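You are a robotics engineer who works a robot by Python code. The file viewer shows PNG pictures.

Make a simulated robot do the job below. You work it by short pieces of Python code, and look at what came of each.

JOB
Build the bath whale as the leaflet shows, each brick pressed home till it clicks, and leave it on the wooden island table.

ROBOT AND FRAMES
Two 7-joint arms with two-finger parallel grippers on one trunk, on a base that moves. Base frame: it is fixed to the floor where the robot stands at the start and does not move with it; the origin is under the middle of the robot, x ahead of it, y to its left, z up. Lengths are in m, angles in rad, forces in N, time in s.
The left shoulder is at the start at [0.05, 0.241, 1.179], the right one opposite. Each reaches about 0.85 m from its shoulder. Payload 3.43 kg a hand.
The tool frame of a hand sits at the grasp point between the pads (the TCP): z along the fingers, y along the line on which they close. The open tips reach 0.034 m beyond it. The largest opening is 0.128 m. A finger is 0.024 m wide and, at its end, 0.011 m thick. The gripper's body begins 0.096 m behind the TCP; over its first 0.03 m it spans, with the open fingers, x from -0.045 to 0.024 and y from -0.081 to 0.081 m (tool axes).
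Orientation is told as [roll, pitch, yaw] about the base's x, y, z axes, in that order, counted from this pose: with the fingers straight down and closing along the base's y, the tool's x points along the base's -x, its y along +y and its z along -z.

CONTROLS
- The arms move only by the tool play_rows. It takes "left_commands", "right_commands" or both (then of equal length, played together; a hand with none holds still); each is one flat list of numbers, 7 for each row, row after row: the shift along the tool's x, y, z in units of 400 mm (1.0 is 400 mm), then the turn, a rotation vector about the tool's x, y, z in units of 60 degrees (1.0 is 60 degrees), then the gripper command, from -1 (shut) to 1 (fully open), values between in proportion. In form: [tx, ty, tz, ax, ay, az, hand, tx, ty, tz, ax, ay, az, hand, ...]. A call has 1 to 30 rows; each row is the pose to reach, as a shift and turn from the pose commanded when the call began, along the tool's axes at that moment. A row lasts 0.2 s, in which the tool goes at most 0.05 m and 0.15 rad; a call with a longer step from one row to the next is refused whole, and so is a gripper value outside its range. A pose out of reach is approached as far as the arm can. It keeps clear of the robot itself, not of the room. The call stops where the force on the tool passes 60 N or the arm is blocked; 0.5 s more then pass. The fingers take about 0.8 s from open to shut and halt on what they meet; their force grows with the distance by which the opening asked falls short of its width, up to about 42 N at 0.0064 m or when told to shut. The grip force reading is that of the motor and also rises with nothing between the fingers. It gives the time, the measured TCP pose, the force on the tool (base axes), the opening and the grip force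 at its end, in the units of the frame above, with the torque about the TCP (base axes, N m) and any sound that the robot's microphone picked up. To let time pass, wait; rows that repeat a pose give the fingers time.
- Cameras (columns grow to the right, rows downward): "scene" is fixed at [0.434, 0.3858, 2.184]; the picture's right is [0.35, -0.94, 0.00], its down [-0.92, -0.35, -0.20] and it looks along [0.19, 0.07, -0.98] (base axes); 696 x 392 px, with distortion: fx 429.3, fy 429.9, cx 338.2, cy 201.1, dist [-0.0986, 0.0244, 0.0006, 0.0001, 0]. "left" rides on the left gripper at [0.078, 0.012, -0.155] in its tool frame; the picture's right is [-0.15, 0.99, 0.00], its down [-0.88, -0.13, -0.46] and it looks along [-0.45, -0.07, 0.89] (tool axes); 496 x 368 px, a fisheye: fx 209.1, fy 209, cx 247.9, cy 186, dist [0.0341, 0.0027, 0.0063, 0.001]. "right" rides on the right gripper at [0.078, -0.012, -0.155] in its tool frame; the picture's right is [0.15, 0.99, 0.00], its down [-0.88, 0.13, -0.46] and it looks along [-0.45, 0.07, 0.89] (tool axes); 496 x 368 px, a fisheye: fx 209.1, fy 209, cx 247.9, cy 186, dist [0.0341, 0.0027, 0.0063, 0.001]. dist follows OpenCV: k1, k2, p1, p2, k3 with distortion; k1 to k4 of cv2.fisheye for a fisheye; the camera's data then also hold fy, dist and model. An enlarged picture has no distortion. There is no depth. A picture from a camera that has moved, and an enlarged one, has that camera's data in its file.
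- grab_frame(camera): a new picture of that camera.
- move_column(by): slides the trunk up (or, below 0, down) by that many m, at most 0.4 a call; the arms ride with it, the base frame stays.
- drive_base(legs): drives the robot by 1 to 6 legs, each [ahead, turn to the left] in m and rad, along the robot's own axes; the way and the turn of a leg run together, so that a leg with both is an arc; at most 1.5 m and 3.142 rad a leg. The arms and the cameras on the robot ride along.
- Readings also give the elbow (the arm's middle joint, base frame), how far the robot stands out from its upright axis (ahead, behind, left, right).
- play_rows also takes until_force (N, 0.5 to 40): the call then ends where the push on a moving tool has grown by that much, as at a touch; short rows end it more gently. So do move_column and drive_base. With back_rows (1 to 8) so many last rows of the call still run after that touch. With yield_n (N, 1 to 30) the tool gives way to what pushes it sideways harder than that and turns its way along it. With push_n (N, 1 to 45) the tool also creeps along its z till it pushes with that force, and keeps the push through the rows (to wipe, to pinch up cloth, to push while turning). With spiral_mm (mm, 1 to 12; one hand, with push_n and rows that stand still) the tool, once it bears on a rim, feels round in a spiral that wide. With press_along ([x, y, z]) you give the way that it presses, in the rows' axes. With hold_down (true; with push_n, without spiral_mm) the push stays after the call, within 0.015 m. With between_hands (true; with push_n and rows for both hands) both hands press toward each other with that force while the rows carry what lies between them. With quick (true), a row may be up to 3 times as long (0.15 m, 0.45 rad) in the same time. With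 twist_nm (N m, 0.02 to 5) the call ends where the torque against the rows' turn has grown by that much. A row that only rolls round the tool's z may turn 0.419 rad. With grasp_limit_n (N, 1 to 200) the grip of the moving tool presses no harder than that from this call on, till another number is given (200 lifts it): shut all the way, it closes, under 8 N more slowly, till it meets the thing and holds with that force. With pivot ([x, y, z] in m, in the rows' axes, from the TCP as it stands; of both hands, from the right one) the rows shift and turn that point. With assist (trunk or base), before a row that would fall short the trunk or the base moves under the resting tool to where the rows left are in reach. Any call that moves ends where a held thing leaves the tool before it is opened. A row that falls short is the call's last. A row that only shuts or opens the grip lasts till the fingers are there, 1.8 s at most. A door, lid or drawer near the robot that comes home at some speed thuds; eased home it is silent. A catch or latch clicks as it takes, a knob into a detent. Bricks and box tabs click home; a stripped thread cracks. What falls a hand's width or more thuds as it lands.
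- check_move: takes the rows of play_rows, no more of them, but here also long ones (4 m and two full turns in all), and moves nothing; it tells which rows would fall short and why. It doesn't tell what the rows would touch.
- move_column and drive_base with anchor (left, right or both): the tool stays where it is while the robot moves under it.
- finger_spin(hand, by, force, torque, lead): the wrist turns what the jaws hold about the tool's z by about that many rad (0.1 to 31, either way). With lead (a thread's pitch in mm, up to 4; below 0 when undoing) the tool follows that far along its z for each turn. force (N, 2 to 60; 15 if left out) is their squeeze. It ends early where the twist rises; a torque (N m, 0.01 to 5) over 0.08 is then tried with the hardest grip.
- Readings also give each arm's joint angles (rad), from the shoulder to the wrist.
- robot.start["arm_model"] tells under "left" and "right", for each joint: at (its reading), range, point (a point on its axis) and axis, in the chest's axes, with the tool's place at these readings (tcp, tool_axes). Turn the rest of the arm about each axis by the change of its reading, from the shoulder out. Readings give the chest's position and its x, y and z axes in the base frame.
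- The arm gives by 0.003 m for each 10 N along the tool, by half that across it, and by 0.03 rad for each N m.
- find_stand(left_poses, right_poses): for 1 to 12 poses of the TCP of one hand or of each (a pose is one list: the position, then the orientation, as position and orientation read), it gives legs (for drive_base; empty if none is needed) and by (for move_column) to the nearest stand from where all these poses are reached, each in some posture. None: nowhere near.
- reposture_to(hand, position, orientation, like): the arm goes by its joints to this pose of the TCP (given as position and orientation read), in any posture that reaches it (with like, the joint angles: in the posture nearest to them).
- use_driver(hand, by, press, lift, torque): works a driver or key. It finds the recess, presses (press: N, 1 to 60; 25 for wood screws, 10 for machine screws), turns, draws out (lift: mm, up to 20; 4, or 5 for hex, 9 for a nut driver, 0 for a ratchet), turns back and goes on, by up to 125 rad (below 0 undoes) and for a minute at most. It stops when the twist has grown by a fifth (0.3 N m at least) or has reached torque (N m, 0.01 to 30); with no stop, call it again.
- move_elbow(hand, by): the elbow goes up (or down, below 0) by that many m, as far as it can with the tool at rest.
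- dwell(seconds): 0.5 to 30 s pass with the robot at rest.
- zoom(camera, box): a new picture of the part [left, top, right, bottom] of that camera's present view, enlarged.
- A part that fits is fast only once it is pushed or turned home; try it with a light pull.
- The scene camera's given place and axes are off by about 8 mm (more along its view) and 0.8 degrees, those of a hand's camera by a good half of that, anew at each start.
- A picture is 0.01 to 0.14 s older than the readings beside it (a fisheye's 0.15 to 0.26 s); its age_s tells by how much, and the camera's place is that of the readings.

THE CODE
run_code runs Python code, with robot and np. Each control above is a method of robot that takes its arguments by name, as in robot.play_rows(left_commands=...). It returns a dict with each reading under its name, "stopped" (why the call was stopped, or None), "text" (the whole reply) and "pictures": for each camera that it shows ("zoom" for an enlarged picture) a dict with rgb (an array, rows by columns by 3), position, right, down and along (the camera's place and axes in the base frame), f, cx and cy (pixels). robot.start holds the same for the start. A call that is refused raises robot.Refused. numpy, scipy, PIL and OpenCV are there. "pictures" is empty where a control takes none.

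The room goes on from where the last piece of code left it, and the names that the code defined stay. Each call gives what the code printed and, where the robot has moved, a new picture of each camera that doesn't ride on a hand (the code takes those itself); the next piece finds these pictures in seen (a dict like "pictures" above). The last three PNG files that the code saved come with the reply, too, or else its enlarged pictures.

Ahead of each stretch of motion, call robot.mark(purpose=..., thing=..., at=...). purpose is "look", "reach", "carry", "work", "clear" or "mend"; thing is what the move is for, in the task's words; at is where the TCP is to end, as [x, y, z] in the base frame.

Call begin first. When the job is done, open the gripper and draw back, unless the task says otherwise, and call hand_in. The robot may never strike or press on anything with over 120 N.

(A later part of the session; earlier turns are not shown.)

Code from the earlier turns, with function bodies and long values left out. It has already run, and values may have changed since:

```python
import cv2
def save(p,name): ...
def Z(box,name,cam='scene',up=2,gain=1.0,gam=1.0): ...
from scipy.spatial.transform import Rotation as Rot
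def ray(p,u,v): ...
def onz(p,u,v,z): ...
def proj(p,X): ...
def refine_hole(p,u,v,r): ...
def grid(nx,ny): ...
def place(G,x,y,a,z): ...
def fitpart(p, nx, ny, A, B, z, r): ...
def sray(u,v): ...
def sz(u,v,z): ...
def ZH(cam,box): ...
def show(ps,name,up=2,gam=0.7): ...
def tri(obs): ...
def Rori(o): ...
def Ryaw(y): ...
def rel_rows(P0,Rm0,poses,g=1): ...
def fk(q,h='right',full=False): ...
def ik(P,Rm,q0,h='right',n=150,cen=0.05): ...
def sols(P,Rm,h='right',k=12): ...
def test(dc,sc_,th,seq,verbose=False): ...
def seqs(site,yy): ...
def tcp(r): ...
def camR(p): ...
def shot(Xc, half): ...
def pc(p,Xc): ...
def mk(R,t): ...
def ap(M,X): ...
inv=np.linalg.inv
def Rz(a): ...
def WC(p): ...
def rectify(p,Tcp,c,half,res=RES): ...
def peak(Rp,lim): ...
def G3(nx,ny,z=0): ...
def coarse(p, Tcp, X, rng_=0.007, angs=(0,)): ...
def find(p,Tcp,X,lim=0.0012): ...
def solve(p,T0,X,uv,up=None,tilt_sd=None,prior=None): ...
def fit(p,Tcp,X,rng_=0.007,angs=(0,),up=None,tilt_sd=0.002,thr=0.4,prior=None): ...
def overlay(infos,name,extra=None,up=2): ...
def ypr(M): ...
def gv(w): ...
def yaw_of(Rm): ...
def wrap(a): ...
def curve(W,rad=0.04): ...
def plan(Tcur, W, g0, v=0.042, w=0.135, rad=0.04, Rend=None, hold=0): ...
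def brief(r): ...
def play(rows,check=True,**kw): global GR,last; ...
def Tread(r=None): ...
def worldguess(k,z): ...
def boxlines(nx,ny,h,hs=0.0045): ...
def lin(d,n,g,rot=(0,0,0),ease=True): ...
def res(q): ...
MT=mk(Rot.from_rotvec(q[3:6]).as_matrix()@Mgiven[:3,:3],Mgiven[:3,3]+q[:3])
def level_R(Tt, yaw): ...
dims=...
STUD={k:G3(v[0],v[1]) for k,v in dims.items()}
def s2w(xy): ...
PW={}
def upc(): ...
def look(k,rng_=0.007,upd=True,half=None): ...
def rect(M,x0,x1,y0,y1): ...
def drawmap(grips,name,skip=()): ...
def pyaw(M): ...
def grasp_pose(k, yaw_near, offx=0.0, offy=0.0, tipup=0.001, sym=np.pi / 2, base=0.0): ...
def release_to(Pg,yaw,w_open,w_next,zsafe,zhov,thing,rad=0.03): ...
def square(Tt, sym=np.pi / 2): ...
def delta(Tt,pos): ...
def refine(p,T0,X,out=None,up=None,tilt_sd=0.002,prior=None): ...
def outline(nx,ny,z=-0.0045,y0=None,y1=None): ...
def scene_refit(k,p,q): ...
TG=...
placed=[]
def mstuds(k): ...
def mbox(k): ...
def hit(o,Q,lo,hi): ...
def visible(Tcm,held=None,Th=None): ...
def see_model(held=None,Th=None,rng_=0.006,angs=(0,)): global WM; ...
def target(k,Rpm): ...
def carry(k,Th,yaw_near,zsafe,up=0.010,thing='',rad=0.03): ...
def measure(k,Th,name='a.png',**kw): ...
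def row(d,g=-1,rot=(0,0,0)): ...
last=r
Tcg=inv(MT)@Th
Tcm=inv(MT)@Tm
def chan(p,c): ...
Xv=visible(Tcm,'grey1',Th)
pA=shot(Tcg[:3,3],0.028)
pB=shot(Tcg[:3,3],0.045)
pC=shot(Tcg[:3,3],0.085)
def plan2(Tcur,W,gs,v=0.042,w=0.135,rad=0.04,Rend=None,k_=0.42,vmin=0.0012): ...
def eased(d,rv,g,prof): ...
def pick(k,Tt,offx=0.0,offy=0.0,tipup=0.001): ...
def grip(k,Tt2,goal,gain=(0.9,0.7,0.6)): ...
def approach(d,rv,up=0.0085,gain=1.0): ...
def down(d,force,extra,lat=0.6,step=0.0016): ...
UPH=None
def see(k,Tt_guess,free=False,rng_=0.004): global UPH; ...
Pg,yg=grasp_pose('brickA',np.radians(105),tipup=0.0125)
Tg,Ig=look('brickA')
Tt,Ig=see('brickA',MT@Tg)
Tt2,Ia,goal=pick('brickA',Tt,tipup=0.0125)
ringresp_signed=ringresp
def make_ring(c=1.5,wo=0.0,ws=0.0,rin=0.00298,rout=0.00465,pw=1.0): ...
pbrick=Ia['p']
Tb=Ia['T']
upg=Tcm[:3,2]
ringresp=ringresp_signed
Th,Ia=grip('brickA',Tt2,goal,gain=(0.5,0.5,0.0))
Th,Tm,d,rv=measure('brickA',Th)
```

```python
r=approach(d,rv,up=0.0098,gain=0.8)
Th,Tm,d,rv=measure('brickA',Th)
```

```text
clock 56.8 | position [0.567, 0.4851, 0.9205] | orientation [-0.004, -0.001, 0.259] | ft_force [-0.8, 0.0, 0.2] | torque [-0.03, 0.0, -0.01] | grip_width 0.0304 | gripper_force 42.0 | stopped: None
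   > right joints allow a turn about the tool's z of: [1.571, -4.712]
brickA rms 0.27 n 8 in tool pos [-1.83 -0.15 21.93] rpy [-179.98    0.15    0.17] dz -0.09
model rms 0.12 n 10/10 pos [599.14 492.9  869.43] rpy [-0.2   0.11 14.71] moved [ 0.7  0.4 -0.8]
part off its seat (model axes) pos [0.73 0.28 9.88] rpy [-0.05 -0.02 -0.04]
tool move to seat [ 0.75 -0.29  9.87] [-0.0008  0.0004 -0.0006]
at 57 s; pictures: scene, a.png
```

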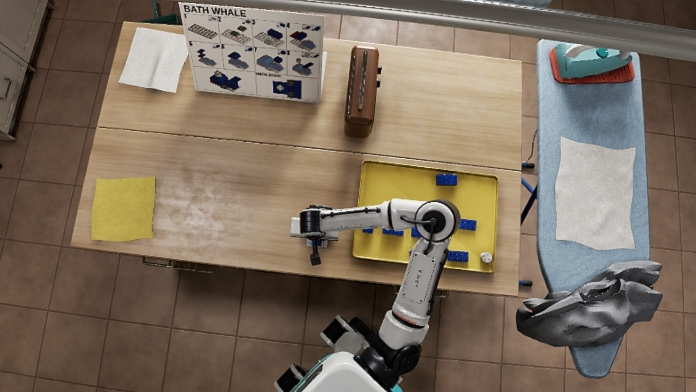

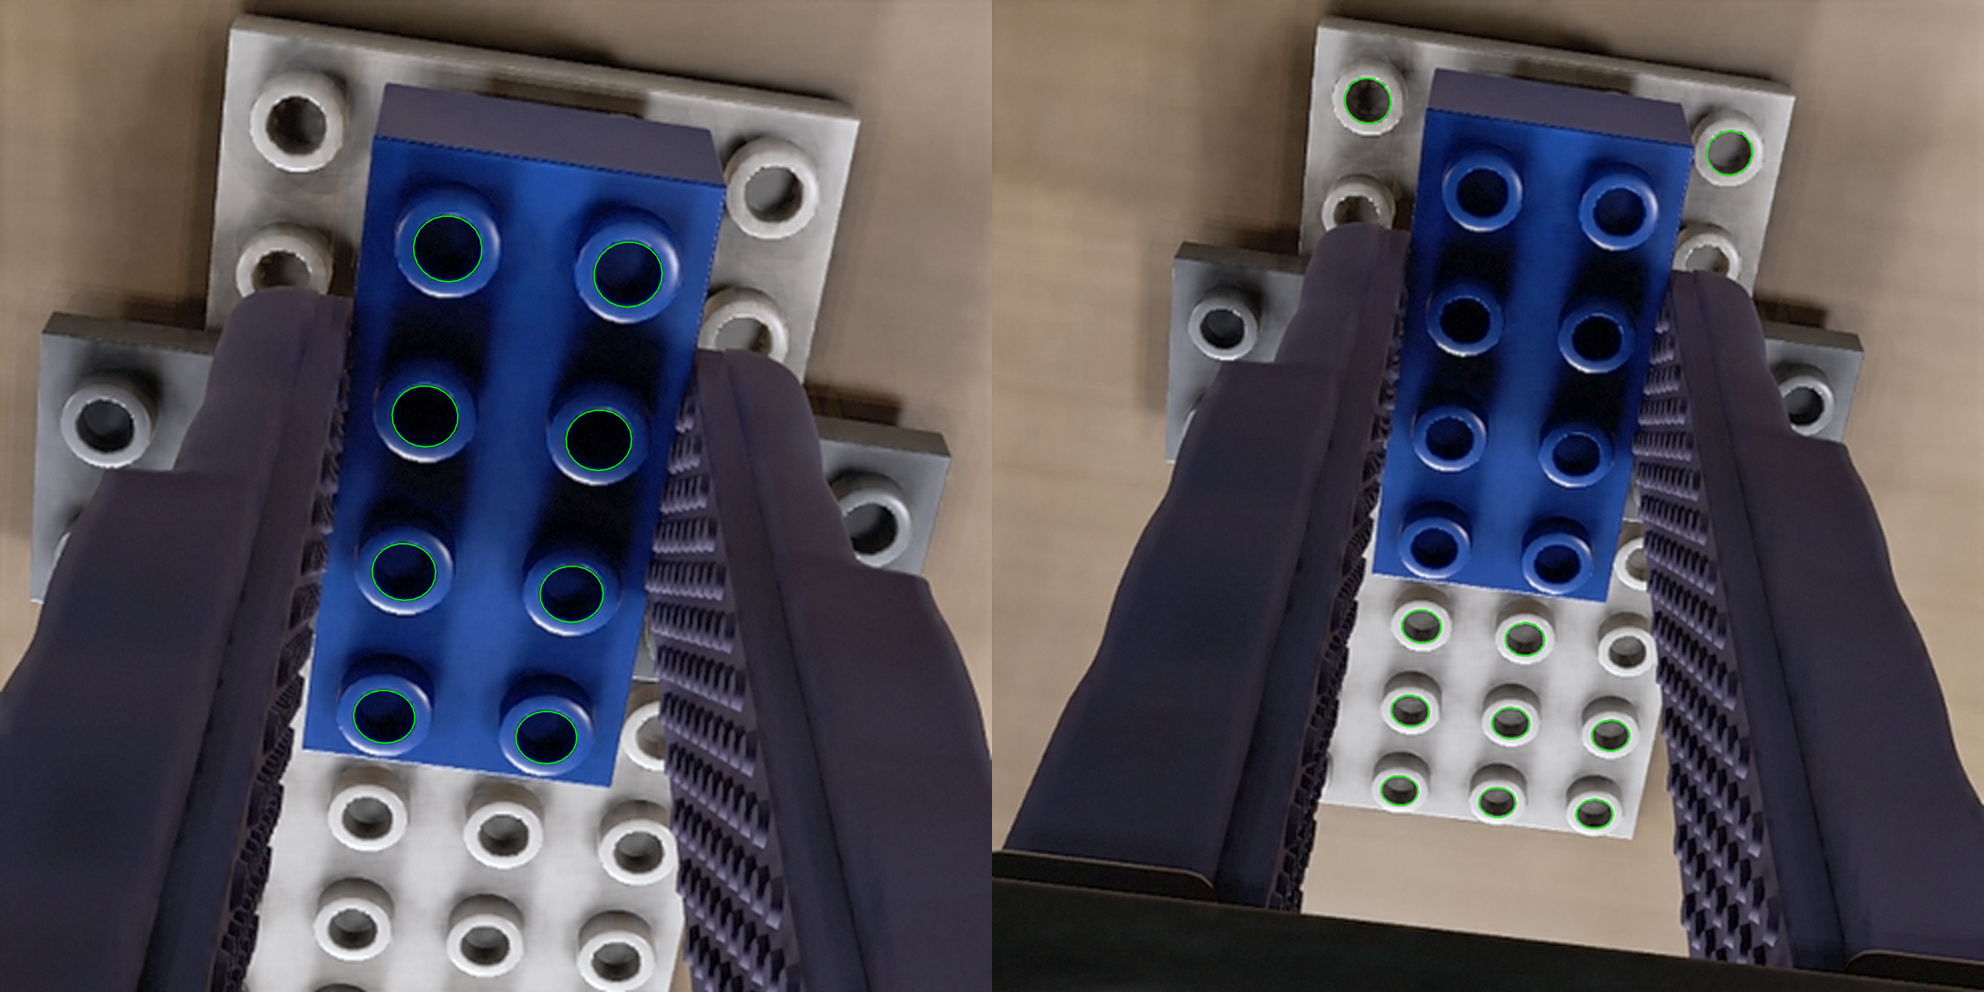

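```python
robot.mark(purpose='work',thing='blue 2x4 brick (step 3)',at=[float(x) for x in ap(Tread(),d)[0]])
r=down(d,6.0,0.006,lat=0.8)
Th,Tm,d,rv=measure('brickA',Th)
if 'click' not in r['text'] and d[2]<0.0025:
    r=down([0,0,0.001],32.0,0.015,step=0.002)
    Th,Tm,d,rv=measure('brickA',Th)
```

```text
clock 58.4 | position [0.5644, 0.485, 0.9167] | orientation [-0.004, -0.001, 0.259] | ft_force [-0.6, -0.4, 1.5] | torque [0.01, -0.04, 0.02] | grip_width 0.0304 | gripper_force 42.1 | stopped: stopped in row 6 (right hand): the force on the tool changed by as much as was asked; the commanded pose now lies on the row's line, as far along as the tool got
   > right joints allow a turn about the tool's z of: [1.571, -4.712]
   > stopped in row 6 (right hand): the force on the tool changed by as much as was asked; the commanded pose now lies on the row's line, as far along as the tool got
brickA rms 0.26 n 8 in tool pos [-1.83 -0.15 21.93] rpy [-179.96    0.15    0.16] dz -0.10
model rms 0.19 n 7/7 pos [598.09 493.47 871.51] rpy [-0.25  0.23 14.65] moved [-1.   0.6  2.1]
part off its seat (model axes) pos [-0.98 -0.    3.93] rpy [-0.02 -0.14  0.02]
tool move to seat [-1.02 -0.01  3.93] [-0.0004  0.0024  0.0004]
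at 58 s; pictures: scene, a.png
```

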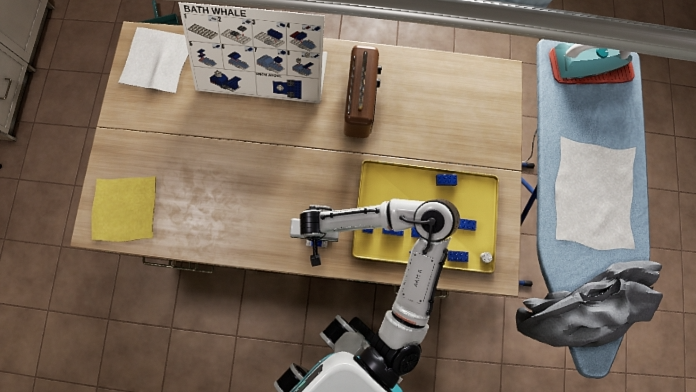

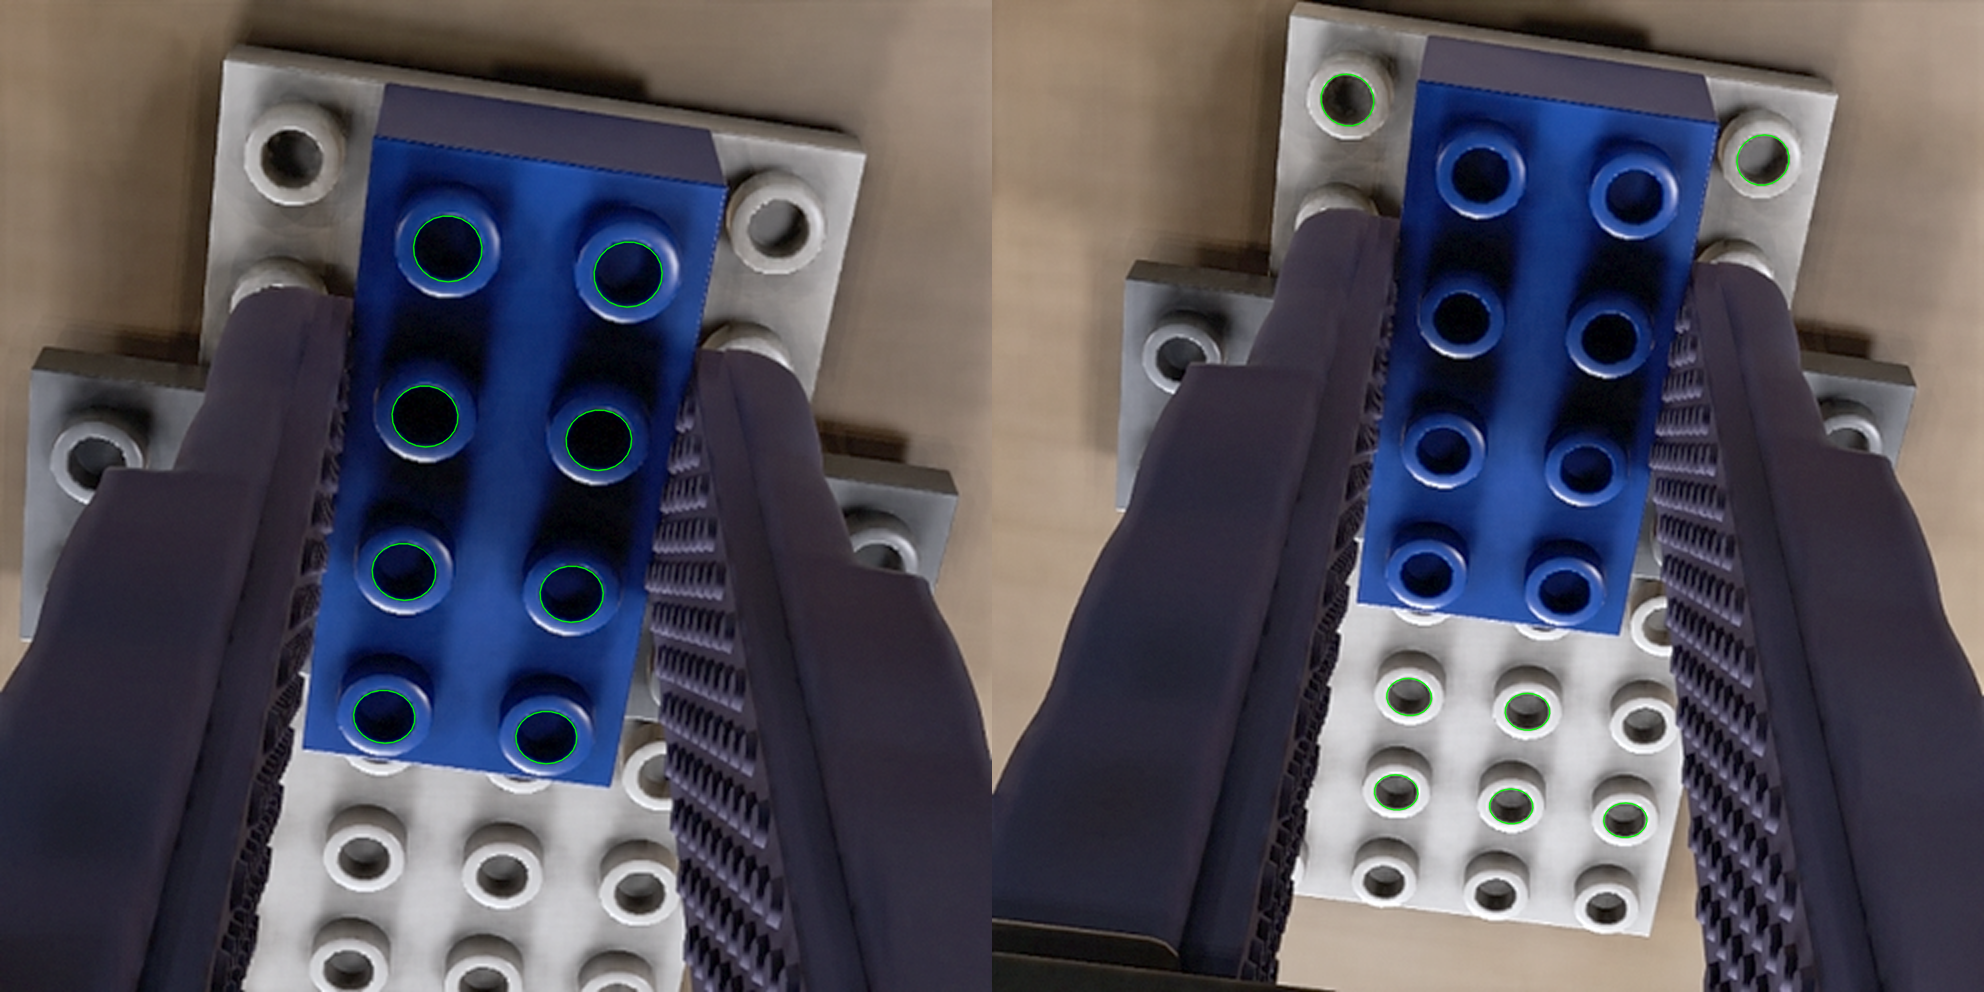

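```python
def nudge(d,lift=0.0012,gain=0.7):
    l=np.array([d[0],d[1],0])*gain
    return play(row([0,0,-lift])+row(l+[0,0,-lift])*2,check=False)
r=nudge(d)
Th,Tm,d,rv=measure('brickA',Th,name=None)
```

```text
clock 59.1 | position [0.565, 0.485, 0.9182] | orientation [-0.004, 0.0, 0.259] | ft_force [-0.1, 0.0, -0.1] | torque [0.02, 0.01, 0.03] | grip_width 0.0304 | gripper_force 42.4 | stopped: None
   > right joints allow a turn about the tool's z of: [1.571, -4.712]
brickA rms 0.27 n 8 in tool pos [-1.82 -0.15 21.92] rpy [-179.97    0.14    0.17] dz -0.08
model rms 0.15 n 8/8 pos [597.79 493.37 872.38] rpy [-0.21  0.18 14.64] moved [-0.3 -0.1  0.9]
part off its seat (model axes) pos [-0.09 -0.12  4.6 ] rpy [-0.06 -0.04  0.03]
tool move to seat [-0.09  0.1   4.6 ] [-0.001   0.0006  0.0005]
at 59 s; pictures: scene, 207_zoom.png, 208_zoom.png, 209_zoom.png
```

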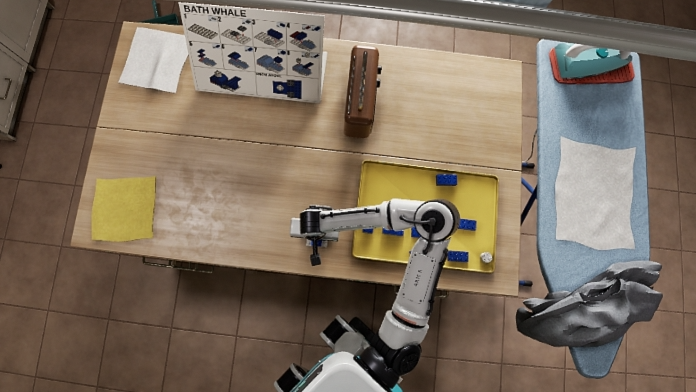

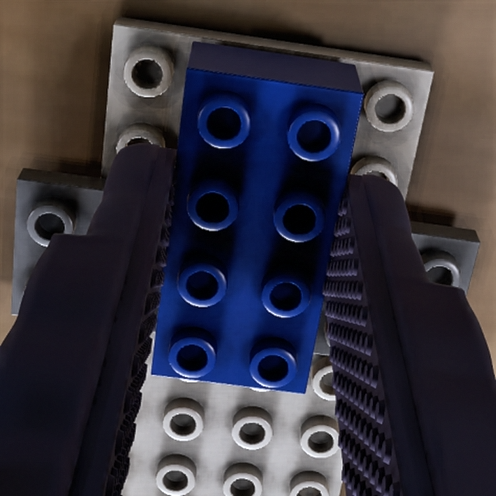

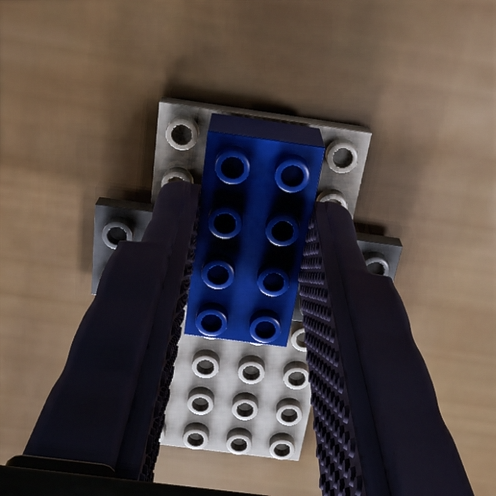

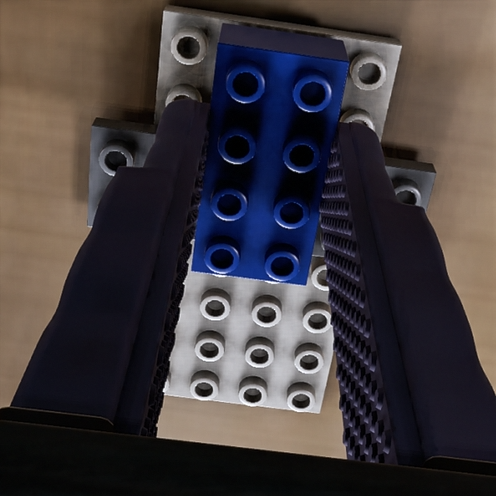

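```python
r=down(d,28.0,0.014,lat=0.5,step=0.002)
Th,Tm,d,rv=measure('brickA',Th)
```

```text
clock 61.7 | position [0.5668, 0.4857, 0.9128] | orientation [-0.004, -0.001, 0.259] | ft_force [-1.1, -1.2, 3.3] | torque [0.13, -0.22, -0.04] | grip_width 0.0304 | gripper_force 42.3 | stopped: stopped in row 10 (right hand): the force on the tool changed by as much as was asked; the commanded pose now lies on the row's line, as far along as the tool got
   > right joints allow a turn about the tool's z of: [1.571, -4.712]
   > heard: click
   > stopped in row 10 (right hand): the force on the tool changed by as much as was asked; the commanded pose now lies on the row's line, as far along as the tool got
brickA rms 0.25 n 8 in tool pos [-1.85 -0.15 21.95] rpy [-179.98    0.17    0.18] dz -0.06
model rms 0.18 n 7/7 pos [599.3  493.65 871.86] rpy [-0.24  0.29 14.62] moved [ 1.5  0.3 -0.5]
part off its seat (model axes) pos [ 0.32  0.2  -0.36] rpy [-0.01 -0.17  0.04]
tool move to seat [ 0.25 -0.2  -0.37] [-0.0001  0.003   0.0008]
at 62 s; pictures: scene, a.png
```

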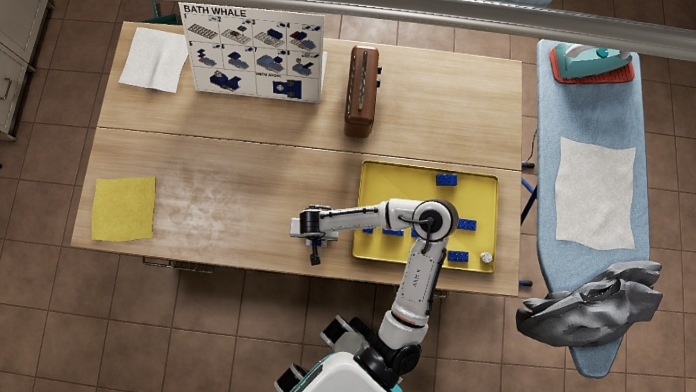

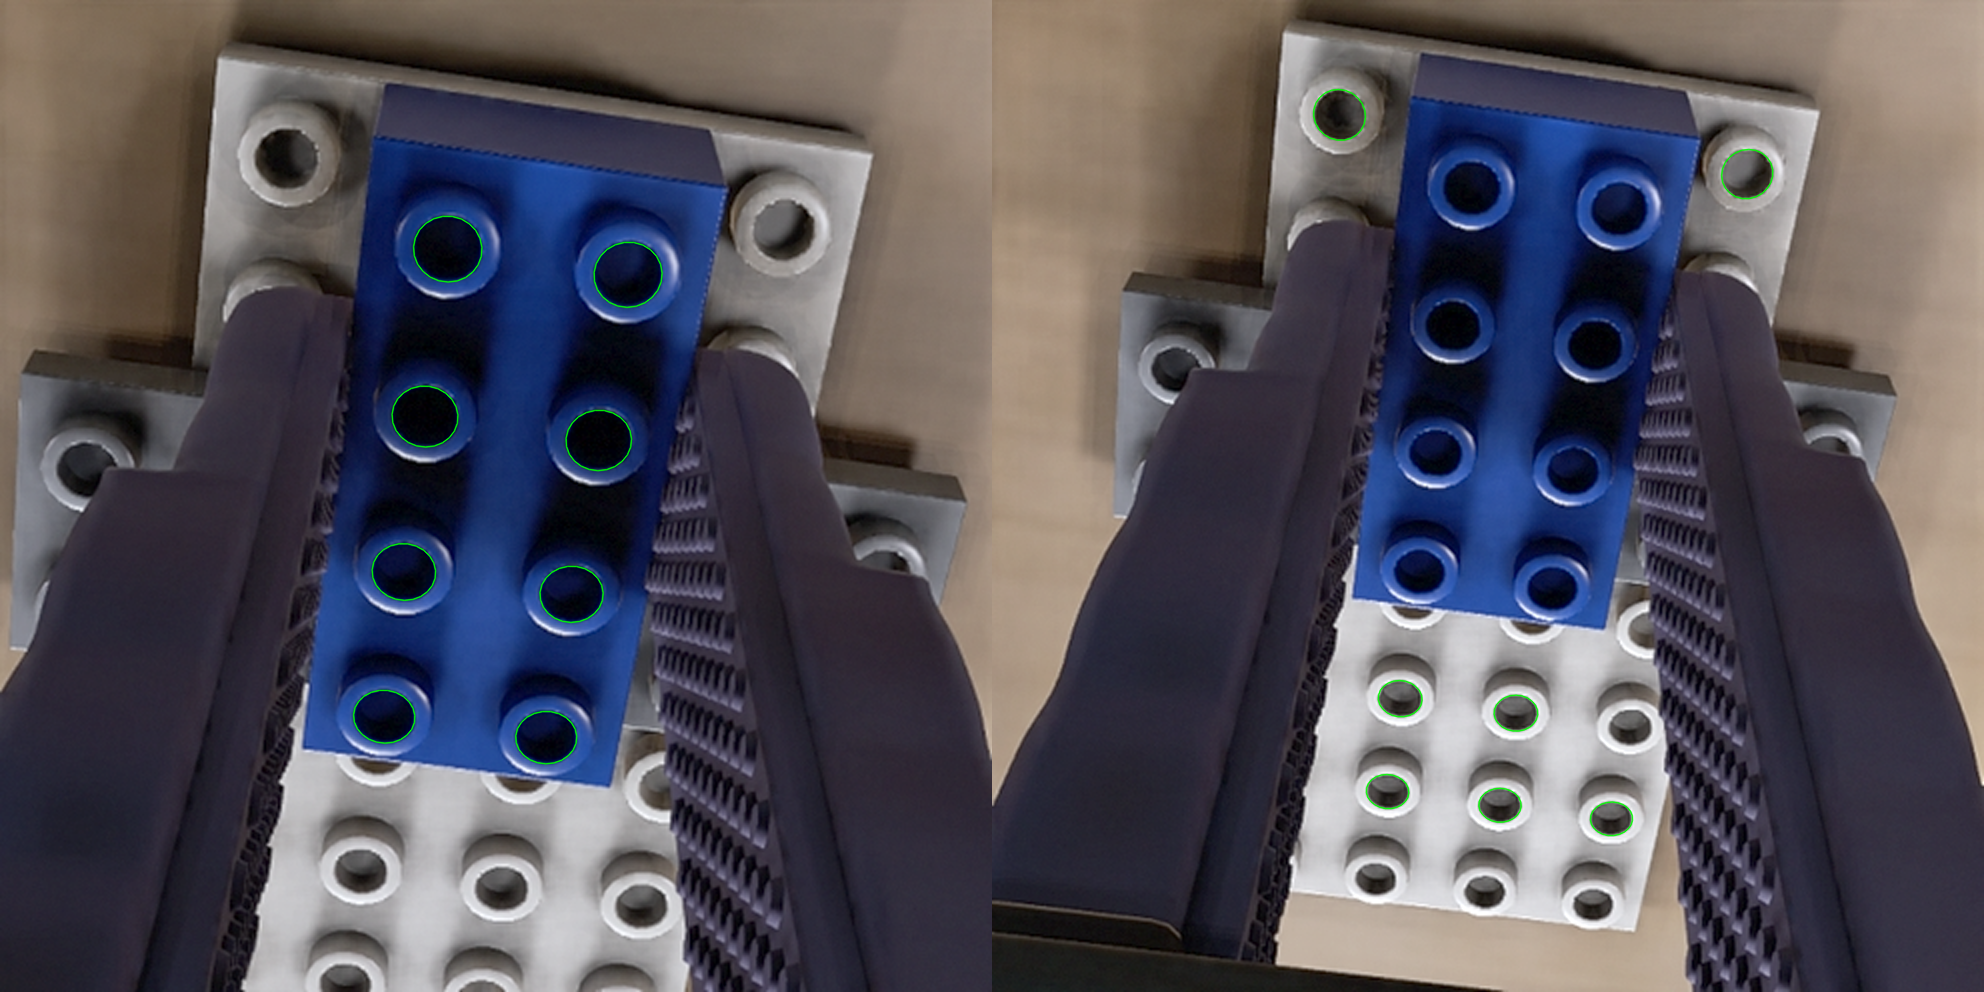

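```python
def done(k): placed.append(k); PW.pop(k)
def fetch(k,yaw_deg,w_open,w_next,thing,tipup,zsafe=0.955,zhov=0.926,sym=np.pi,base=np.pi/2,offx=0.0):
    Pg,yg=grasp_pose(k,np.radians(yaw_deg),tipup=tipup,sym=sym,base=base,offx=offx); print(Pg,np.degrees(yg))
    release_to(Pg,yg,w_open,w_next,zsafe,zhov,thing); print(last['right_joint angles'],last['right_elbow'])
    Tg,Ig=look(k); Tt,Ig=see(k,MT@Tg)
    overlay([Ig],'b.png')
    assert Ig['rms']<0.6 and Ig['ok'].sum()>=0.75*len(STUD[k])
    return Tt
done('brickA')
Tt=fetch('red',14,0.044,0.076,'red 2x4 plate',0.0015)
Tt2,Ia,goal=pick('red',Tt,tipup=0.0015)
overlay([Ia],'a.png')
```

```text
[0.7325 0.2572 0.9001] 12.510835828393155
15 rows
clock 65.2 | position [0.7322, 0.258, 0.9226] | orientation [0.003, 0.006, 0.225] | ft_force [0.9, -0.2, 0.4] | torque [-0.02, 0.0, -0.03] | grip_width 0.0761 | gripper_force 0.0 | stopped: None
   > right joints allow a turn about the tool's z of: [2.094, -3.84]
[-0.771, 1.063, 1.047, 1.922, 1.299, -1.878, 0.834] [0.5778, 0.0146, 1.074]
red rms 0.07 n 8 world pos [732.66 257.47 873.83] rpy [ -0.02  -0.01 -78.03] moved [ 0.1  0.3 -1.7]
red rms 0.09 n 8 in tool pos [-0.57 -0.73 48.58] rpy [-179.67    0.18  -89.07] dz 0.22
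move [-0.4 -0.6 23.7] [ 0.0032 -0.0058  0.0163]
clock 66.5 | position [0.7342, 0.2578, 0.9004] | orientation [0.001, -0.001, 0.207] | ft_force [-0.5, 0.2, -0.4] | torque [0.01, -0.04, -0.01] | grip_width 0.0761 | gripper_force 0.0 | stopped: None
   > right joints allow a turn about the tool's z of: [2.269, -3.84]
red rms 0.09 n 8 in tool pos [ 2.44  0.53 26.15] rpy [179.95   0.08 -90.36] dz -0.27
at 67 s; pictures: scene, b.png, a.png
```

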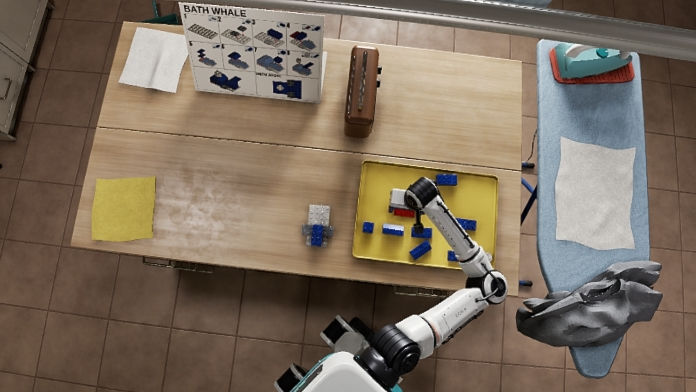

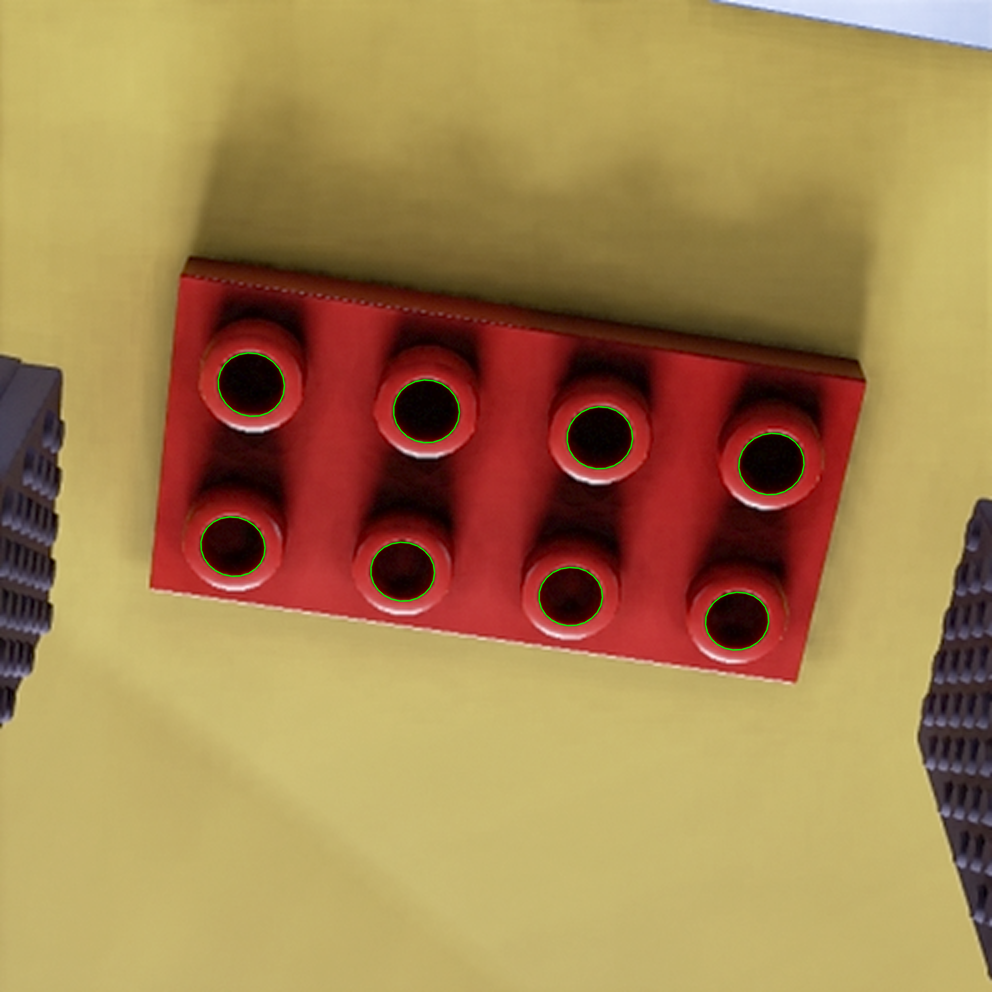

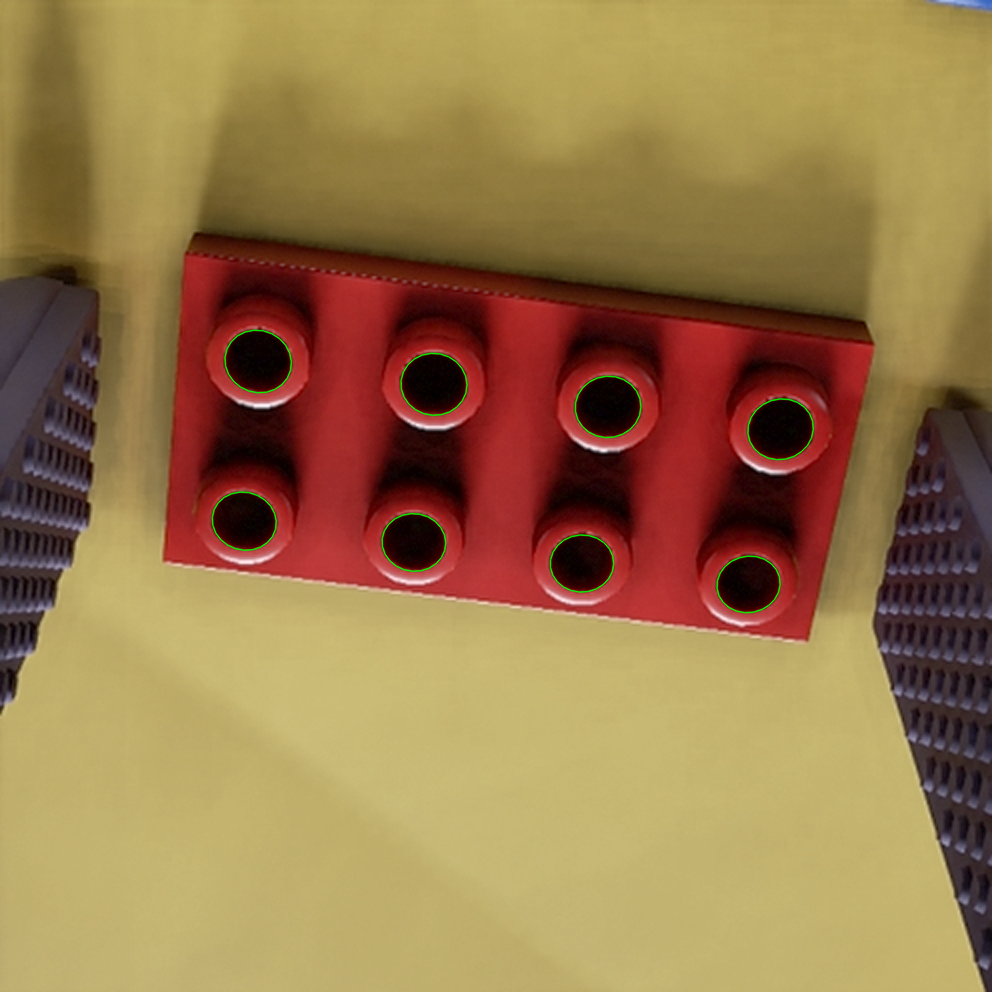

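```python
Th,Ia=grip('red',Tt2,goal,gain=(0.6,0.5,0.4))
assert abs(last['right_grip_width']-0.0627)<0.002
r=carry('red',Th,np.radians(15),0.955,up=0.013,thing='red 2x4 plate')
Th,Tm,d,rv=measure('red',Th,name='b.png')
assert np.abs(d[:2]).max()<0.006
r=approach(d,rv,up=0.0075,gain=0.8)
Th,Tm,d,rv=measure('red',Th)
```

```text
trim [1.5 0.3 0.6] [ 0.0007  0.0005 -0.0031]
clock 68.0 | position [0.7324, 0.2579, 0.8988] | orientation [0.001, -0.003, 0.208] | ft_force [0.1, -0.1, -0.4] | torque [0.04, -0.05, 0.0] | grip_width 0.0624 | gripper_force 42.1 | stopped: None
   > right joints allow a turn about the tool's z of: [2.094, -3.84]
red rms 0.06 n 8 in tool pos [ 0.57 -0.13 24.25] rpy [179.89   0.23 -89.8 ] dz -0.40
14 rows [11.9175 14.8195]
clock 71.1 | position [0.6458, 0.5043, 0.9143] | orientation [0.002, -0.004, 0.265] | ft_force [0.3, -0.5, -0.5] | torque [0.01, -0.02, 0.02] | grip_width 0.0624 | gripper_force 43.0 | stopped: None
   > right joints allow a turn about the tool's z of: [1.92, -4.363]
red rms 0.09 n 8 in tool pos [ 0.5  -0.15 24.33] rpy [179.87   0.16 -89.86] dz -0.30
model rms 0.25 n 28/28 pos [597.91 494.92 869.85] rpy [-0.37  0.34 14.86] moved [-1.4  1.3 -2. ]
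part off its seat (model axes) pos [ 0.17 -3.45 13.99] rpy [ 0.32 -0.45  0.18]
tool move to seat [ 0.1   3.46 14.02] [0.0056 0.0078 0.0032]
clock 72.2 | position [0.6451, 0.5087, 0.9093] | orientation [-0.002, 0.002, 0.257] | ft_force [0.2, 0.1, 0.0] | torque [0.03, 0.02, 0.0] | grip_width 0.0624 | gripper_force 42.1 | stopped: None
   > right joints allow a turn about the tool's z of: [1.92, -4.363]
red rms 0.11 n 8 in tool pos [ 0.51 -0.14 24.3 ] rpy [179.9    0.18 -89.87] dz -0.29
model rms 0.25 n 28/28 pos [598.47 495.15 871.22] rpy [-0.51  0.35 14.76] moved [0.6 0.2 1.4]
part off its seat (model axes) pos [-0.11  0.91  7.69] rpy [ 0.21 -0.13 -0.16]
tool move to seat [-0.13 -0.87  7.69] [ 0.0037  0.0024 -0.0029]
at 72 s; pictures: scene, b.png, a.png
```

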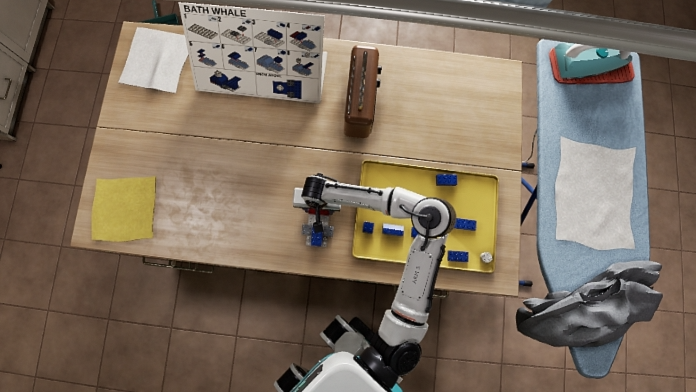

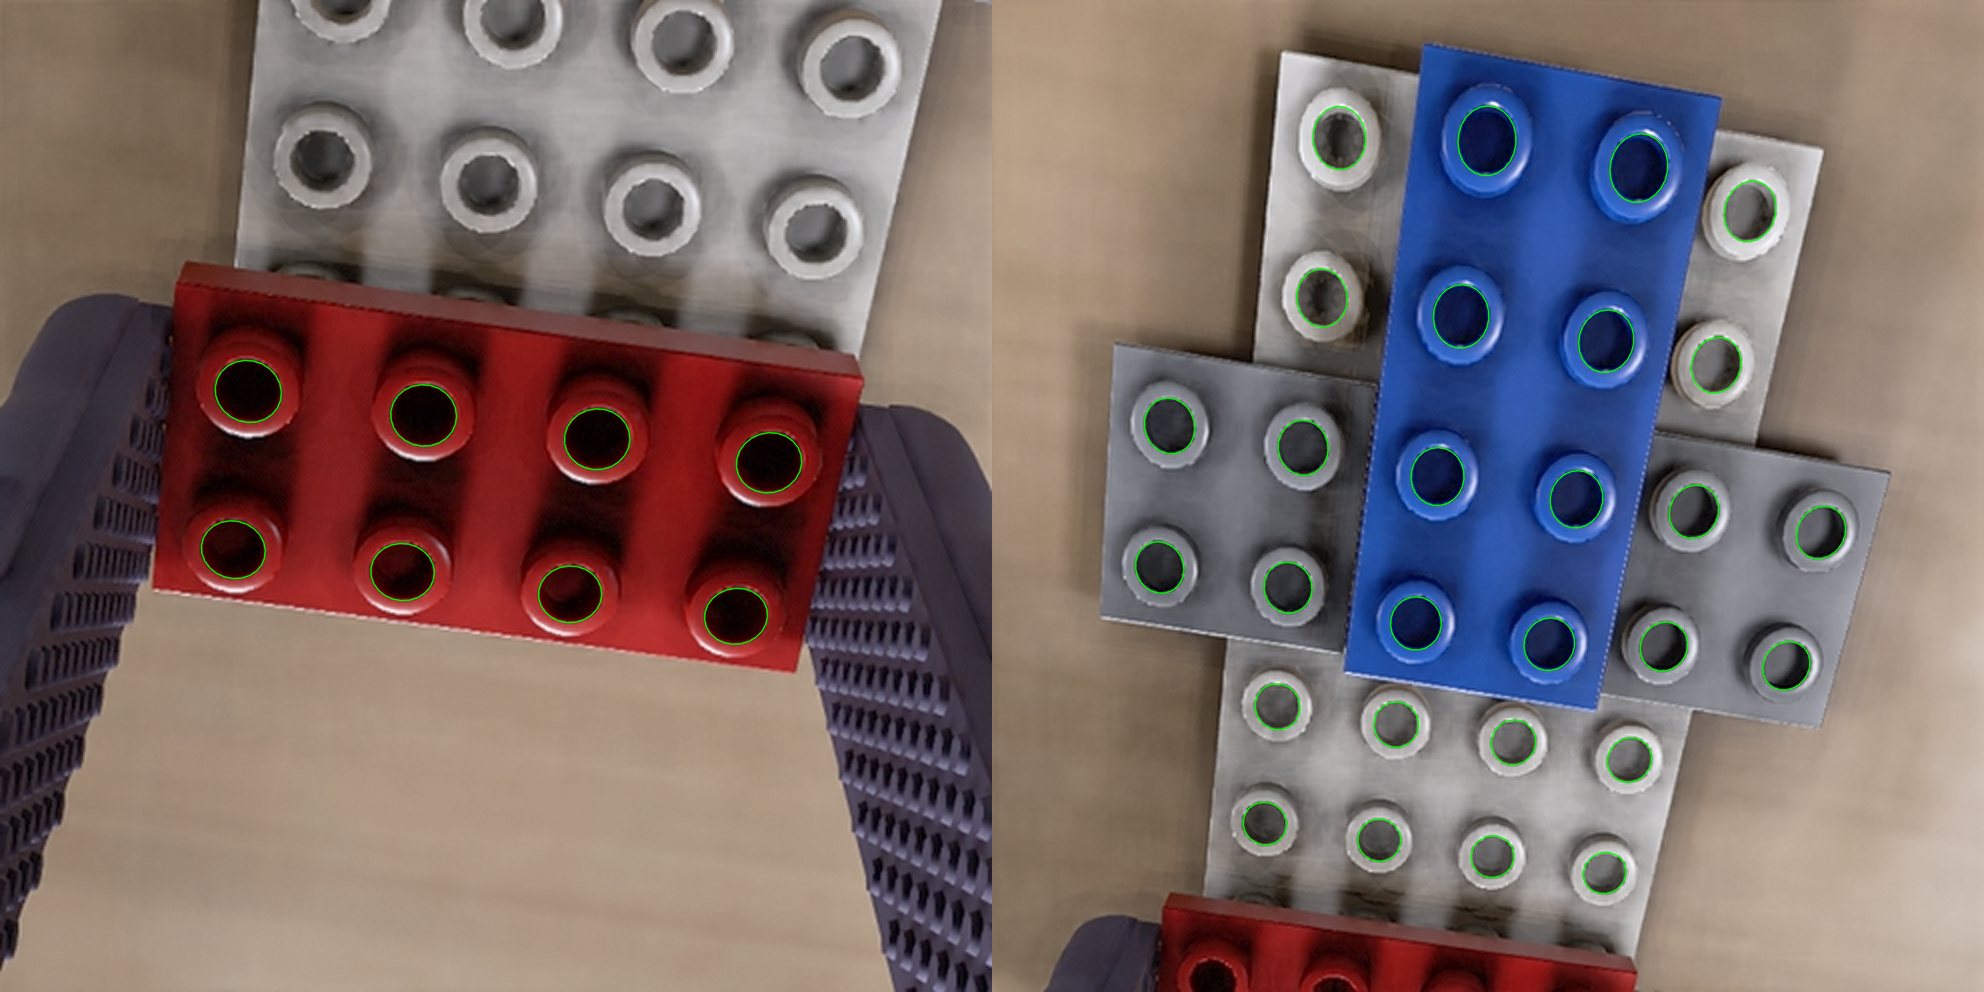

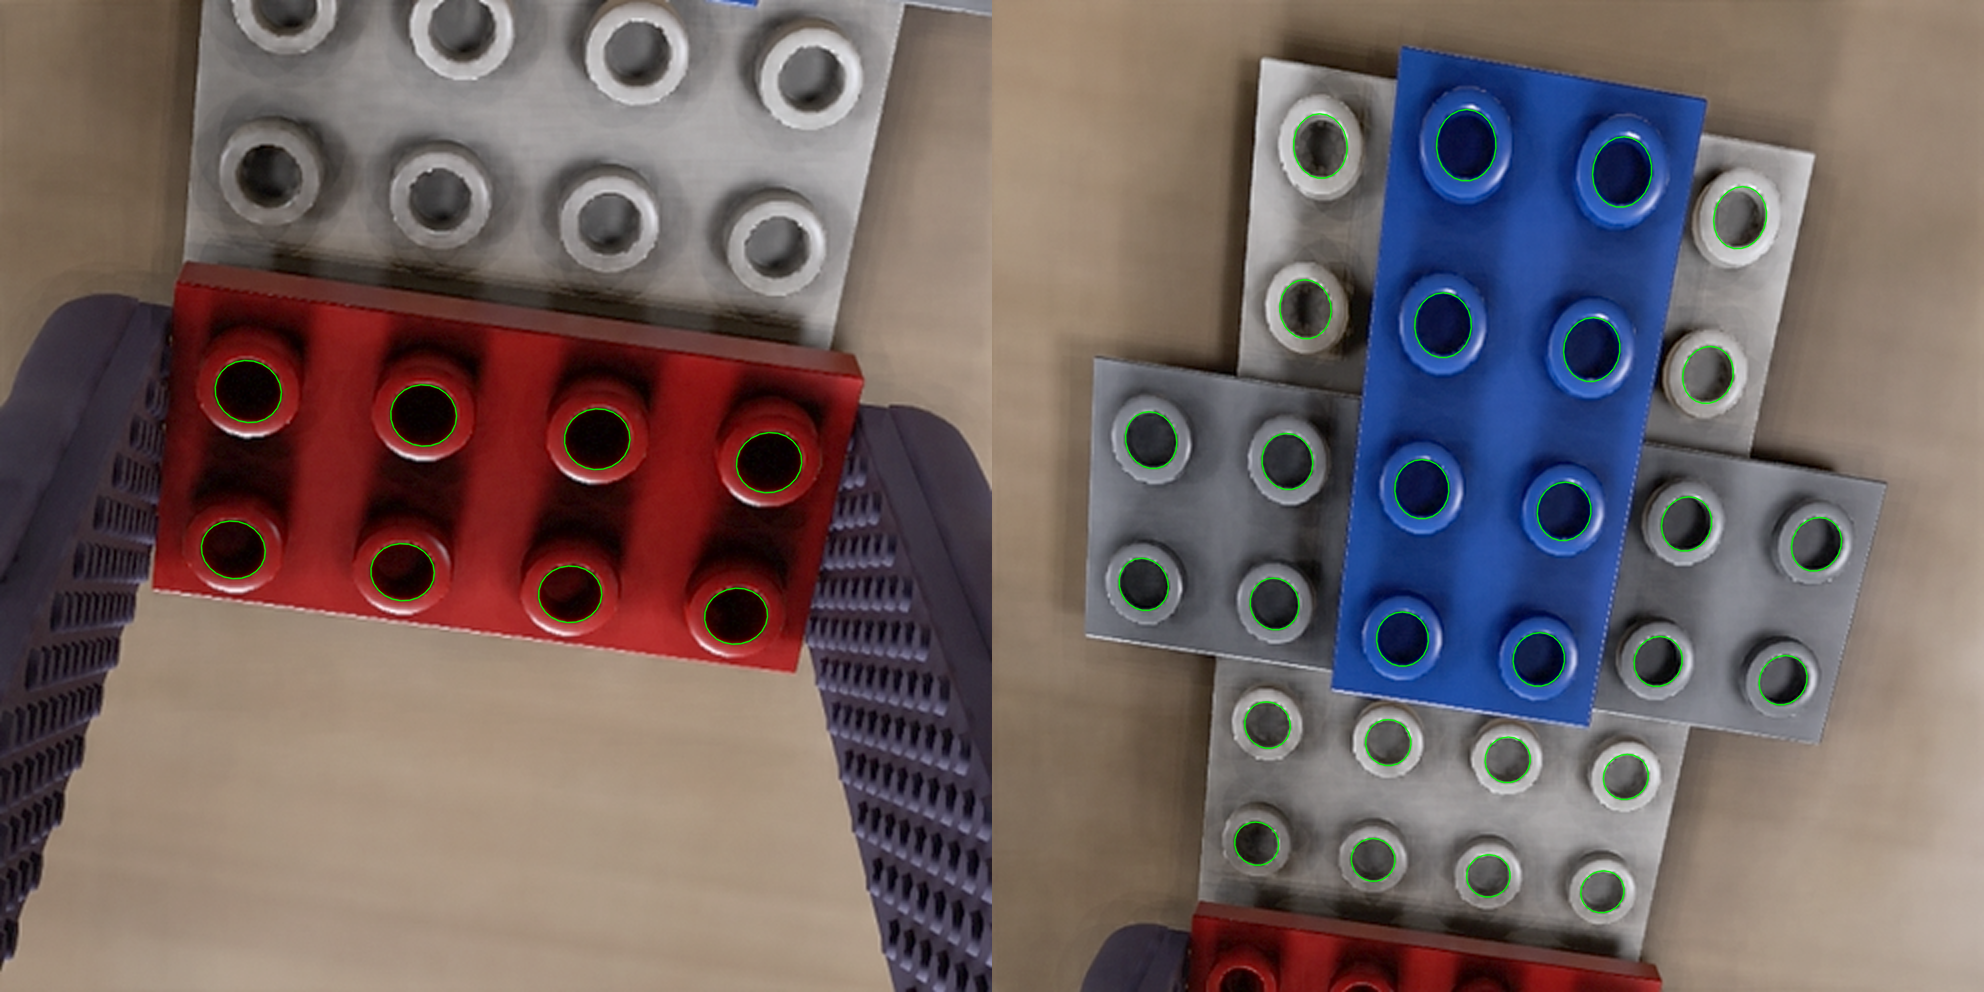

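```python
def seat(k,thing,force=28.0,tol=0.00055,bias=(0,0),tries=2):
    global Th,Tm,d,rv
    robot.mark(purpose='work',thing=thing,at=[float(x) for x in ap(Tread(),d)[0]])
    for i in range(tries+1):
        e=d[:2]+bias
        if np.linalg.norm(e)<tol and d[2]<0.0068: break
        if i==tries: print('not lined up'); return False
        dd=np.array([e[0]*0.65,e[1]*0.65,(d[2]-0.0056)*0.8])
        play(row(dd*[1,1,0.5],-1,rv*0.4)+row(dd*[1,1,0.9],-1,rv*0.4)+row(dd,-1,rv*0.4),check=False)
        Th,Tm,d,rv=measure(k,Th)
    r=down(d+[*bias,0],force,0.0045+force*0.00036,lat=0.5,step=0.002)
    Th,Tm,d,rv=measure(k,Th)
    return 'click' in r['text']
print(seat('red','red 2x4 plate'))
```

```text
clock 73.0 | position [0.6438, 0.5078, 0.9067] | orientation [-0.002, 0.002, 0.257] | ft_force [0.1, 1.4, -0.1] | torque [0.02, 0.01, 0.02] | grip_width 0.0624 | gripper_force 41.9 | stopped: None
   > right joints allow a turn about the tool's z of: [1.92, -4.363]
red rms 0.12 n 8 in tool pos [ 0.51 -0.14 24.3 ] rpy [179.88   0.17 -89.87] dz -0.24
model rms 0.25 n 28/28 pos [598.66 495.28 870.85] rpy [-0.49  0.39 14.8 ] moved [ 0.2  0.1 -0.4]
part off its seat (model axes) pos [-1.8   0.28  5.47] rpy [ 0.21 -0.16 -0.21]
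tool move to seat [-1.84 -0.23  5.48] [ 0.0036  0.0028 -0.0036]
clock 73.7 | position [0.6454, 0.5082, 0.9057] | orientation [-0.002, 0.002, 0.258] | ft_force [0.6, -0.9, 1.0] | torque [0.0, 0.01, 0.01] | grip_width 0.0624 | gripper_force 42.6 | stopped: None
   > right joints allow a turn about the tool's z of: [1.92, -4.363]
red rms 0.11 n 8 in tool pos [ 0.51 -0.14 24.3 ] rpy [179.9    0.17 -89.87] dz -0.29
model rms 0.24 n 28/28 pos [598.88 495.12 869.74] rpy [-0.52  0.37 14.81] moved [ 0.2 -0.2 -1.1]
part off its seat (model axes) pos [-0.32  0.45  5.57] rpy [ 0.23 -0.15 -0.17]
tool move to seat [-0.36 -0.39  5.57] [ 0.0041  0.0027 -0.0029]
clock 76.4 | position [0.6463, 0.5088, 0.9013] | orientation [-0.002, 0.002, 0.26] | ft_force [0.8, -0.5, 3.6] | torque [-0.04, -0.14, 0.01] | grip_width 0.0624 | gripper_force 41.7 | stopped: stopped in row 11 (right hand): the force on the tool changed by as much as was asked; the commanded pose now lies on the row's line, as far along as the tool got
   > right joints allow a turn about the tool's z of: [1.92, -4.363]
   > heard: click
   > stopped in row 11 (right hand): the force on the tool changed by as much as was asked; the commanded pose now lies on the row's line, as far along as the tool got
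red rms 0.08 n 8 in tool pos [ 0.51 -0.17 24.15] rpy [179.91   0.03 -89.81] dz -0.39
model rms 0.20 n 28/28 pos [599.07 496.13 871.16] rpy [-0.46  0.62 14.69] moved [0.2 1.  1.4]
part off its seat (model axes) pos [0.27 0.01 0.11] rpy [ 0.32 -0.42  0.02]
tool move to seat [0.09 0.12 0.11] [0.0056 0.0073 0.0003]
True
at 76 s; pictures: scene, a.png
```

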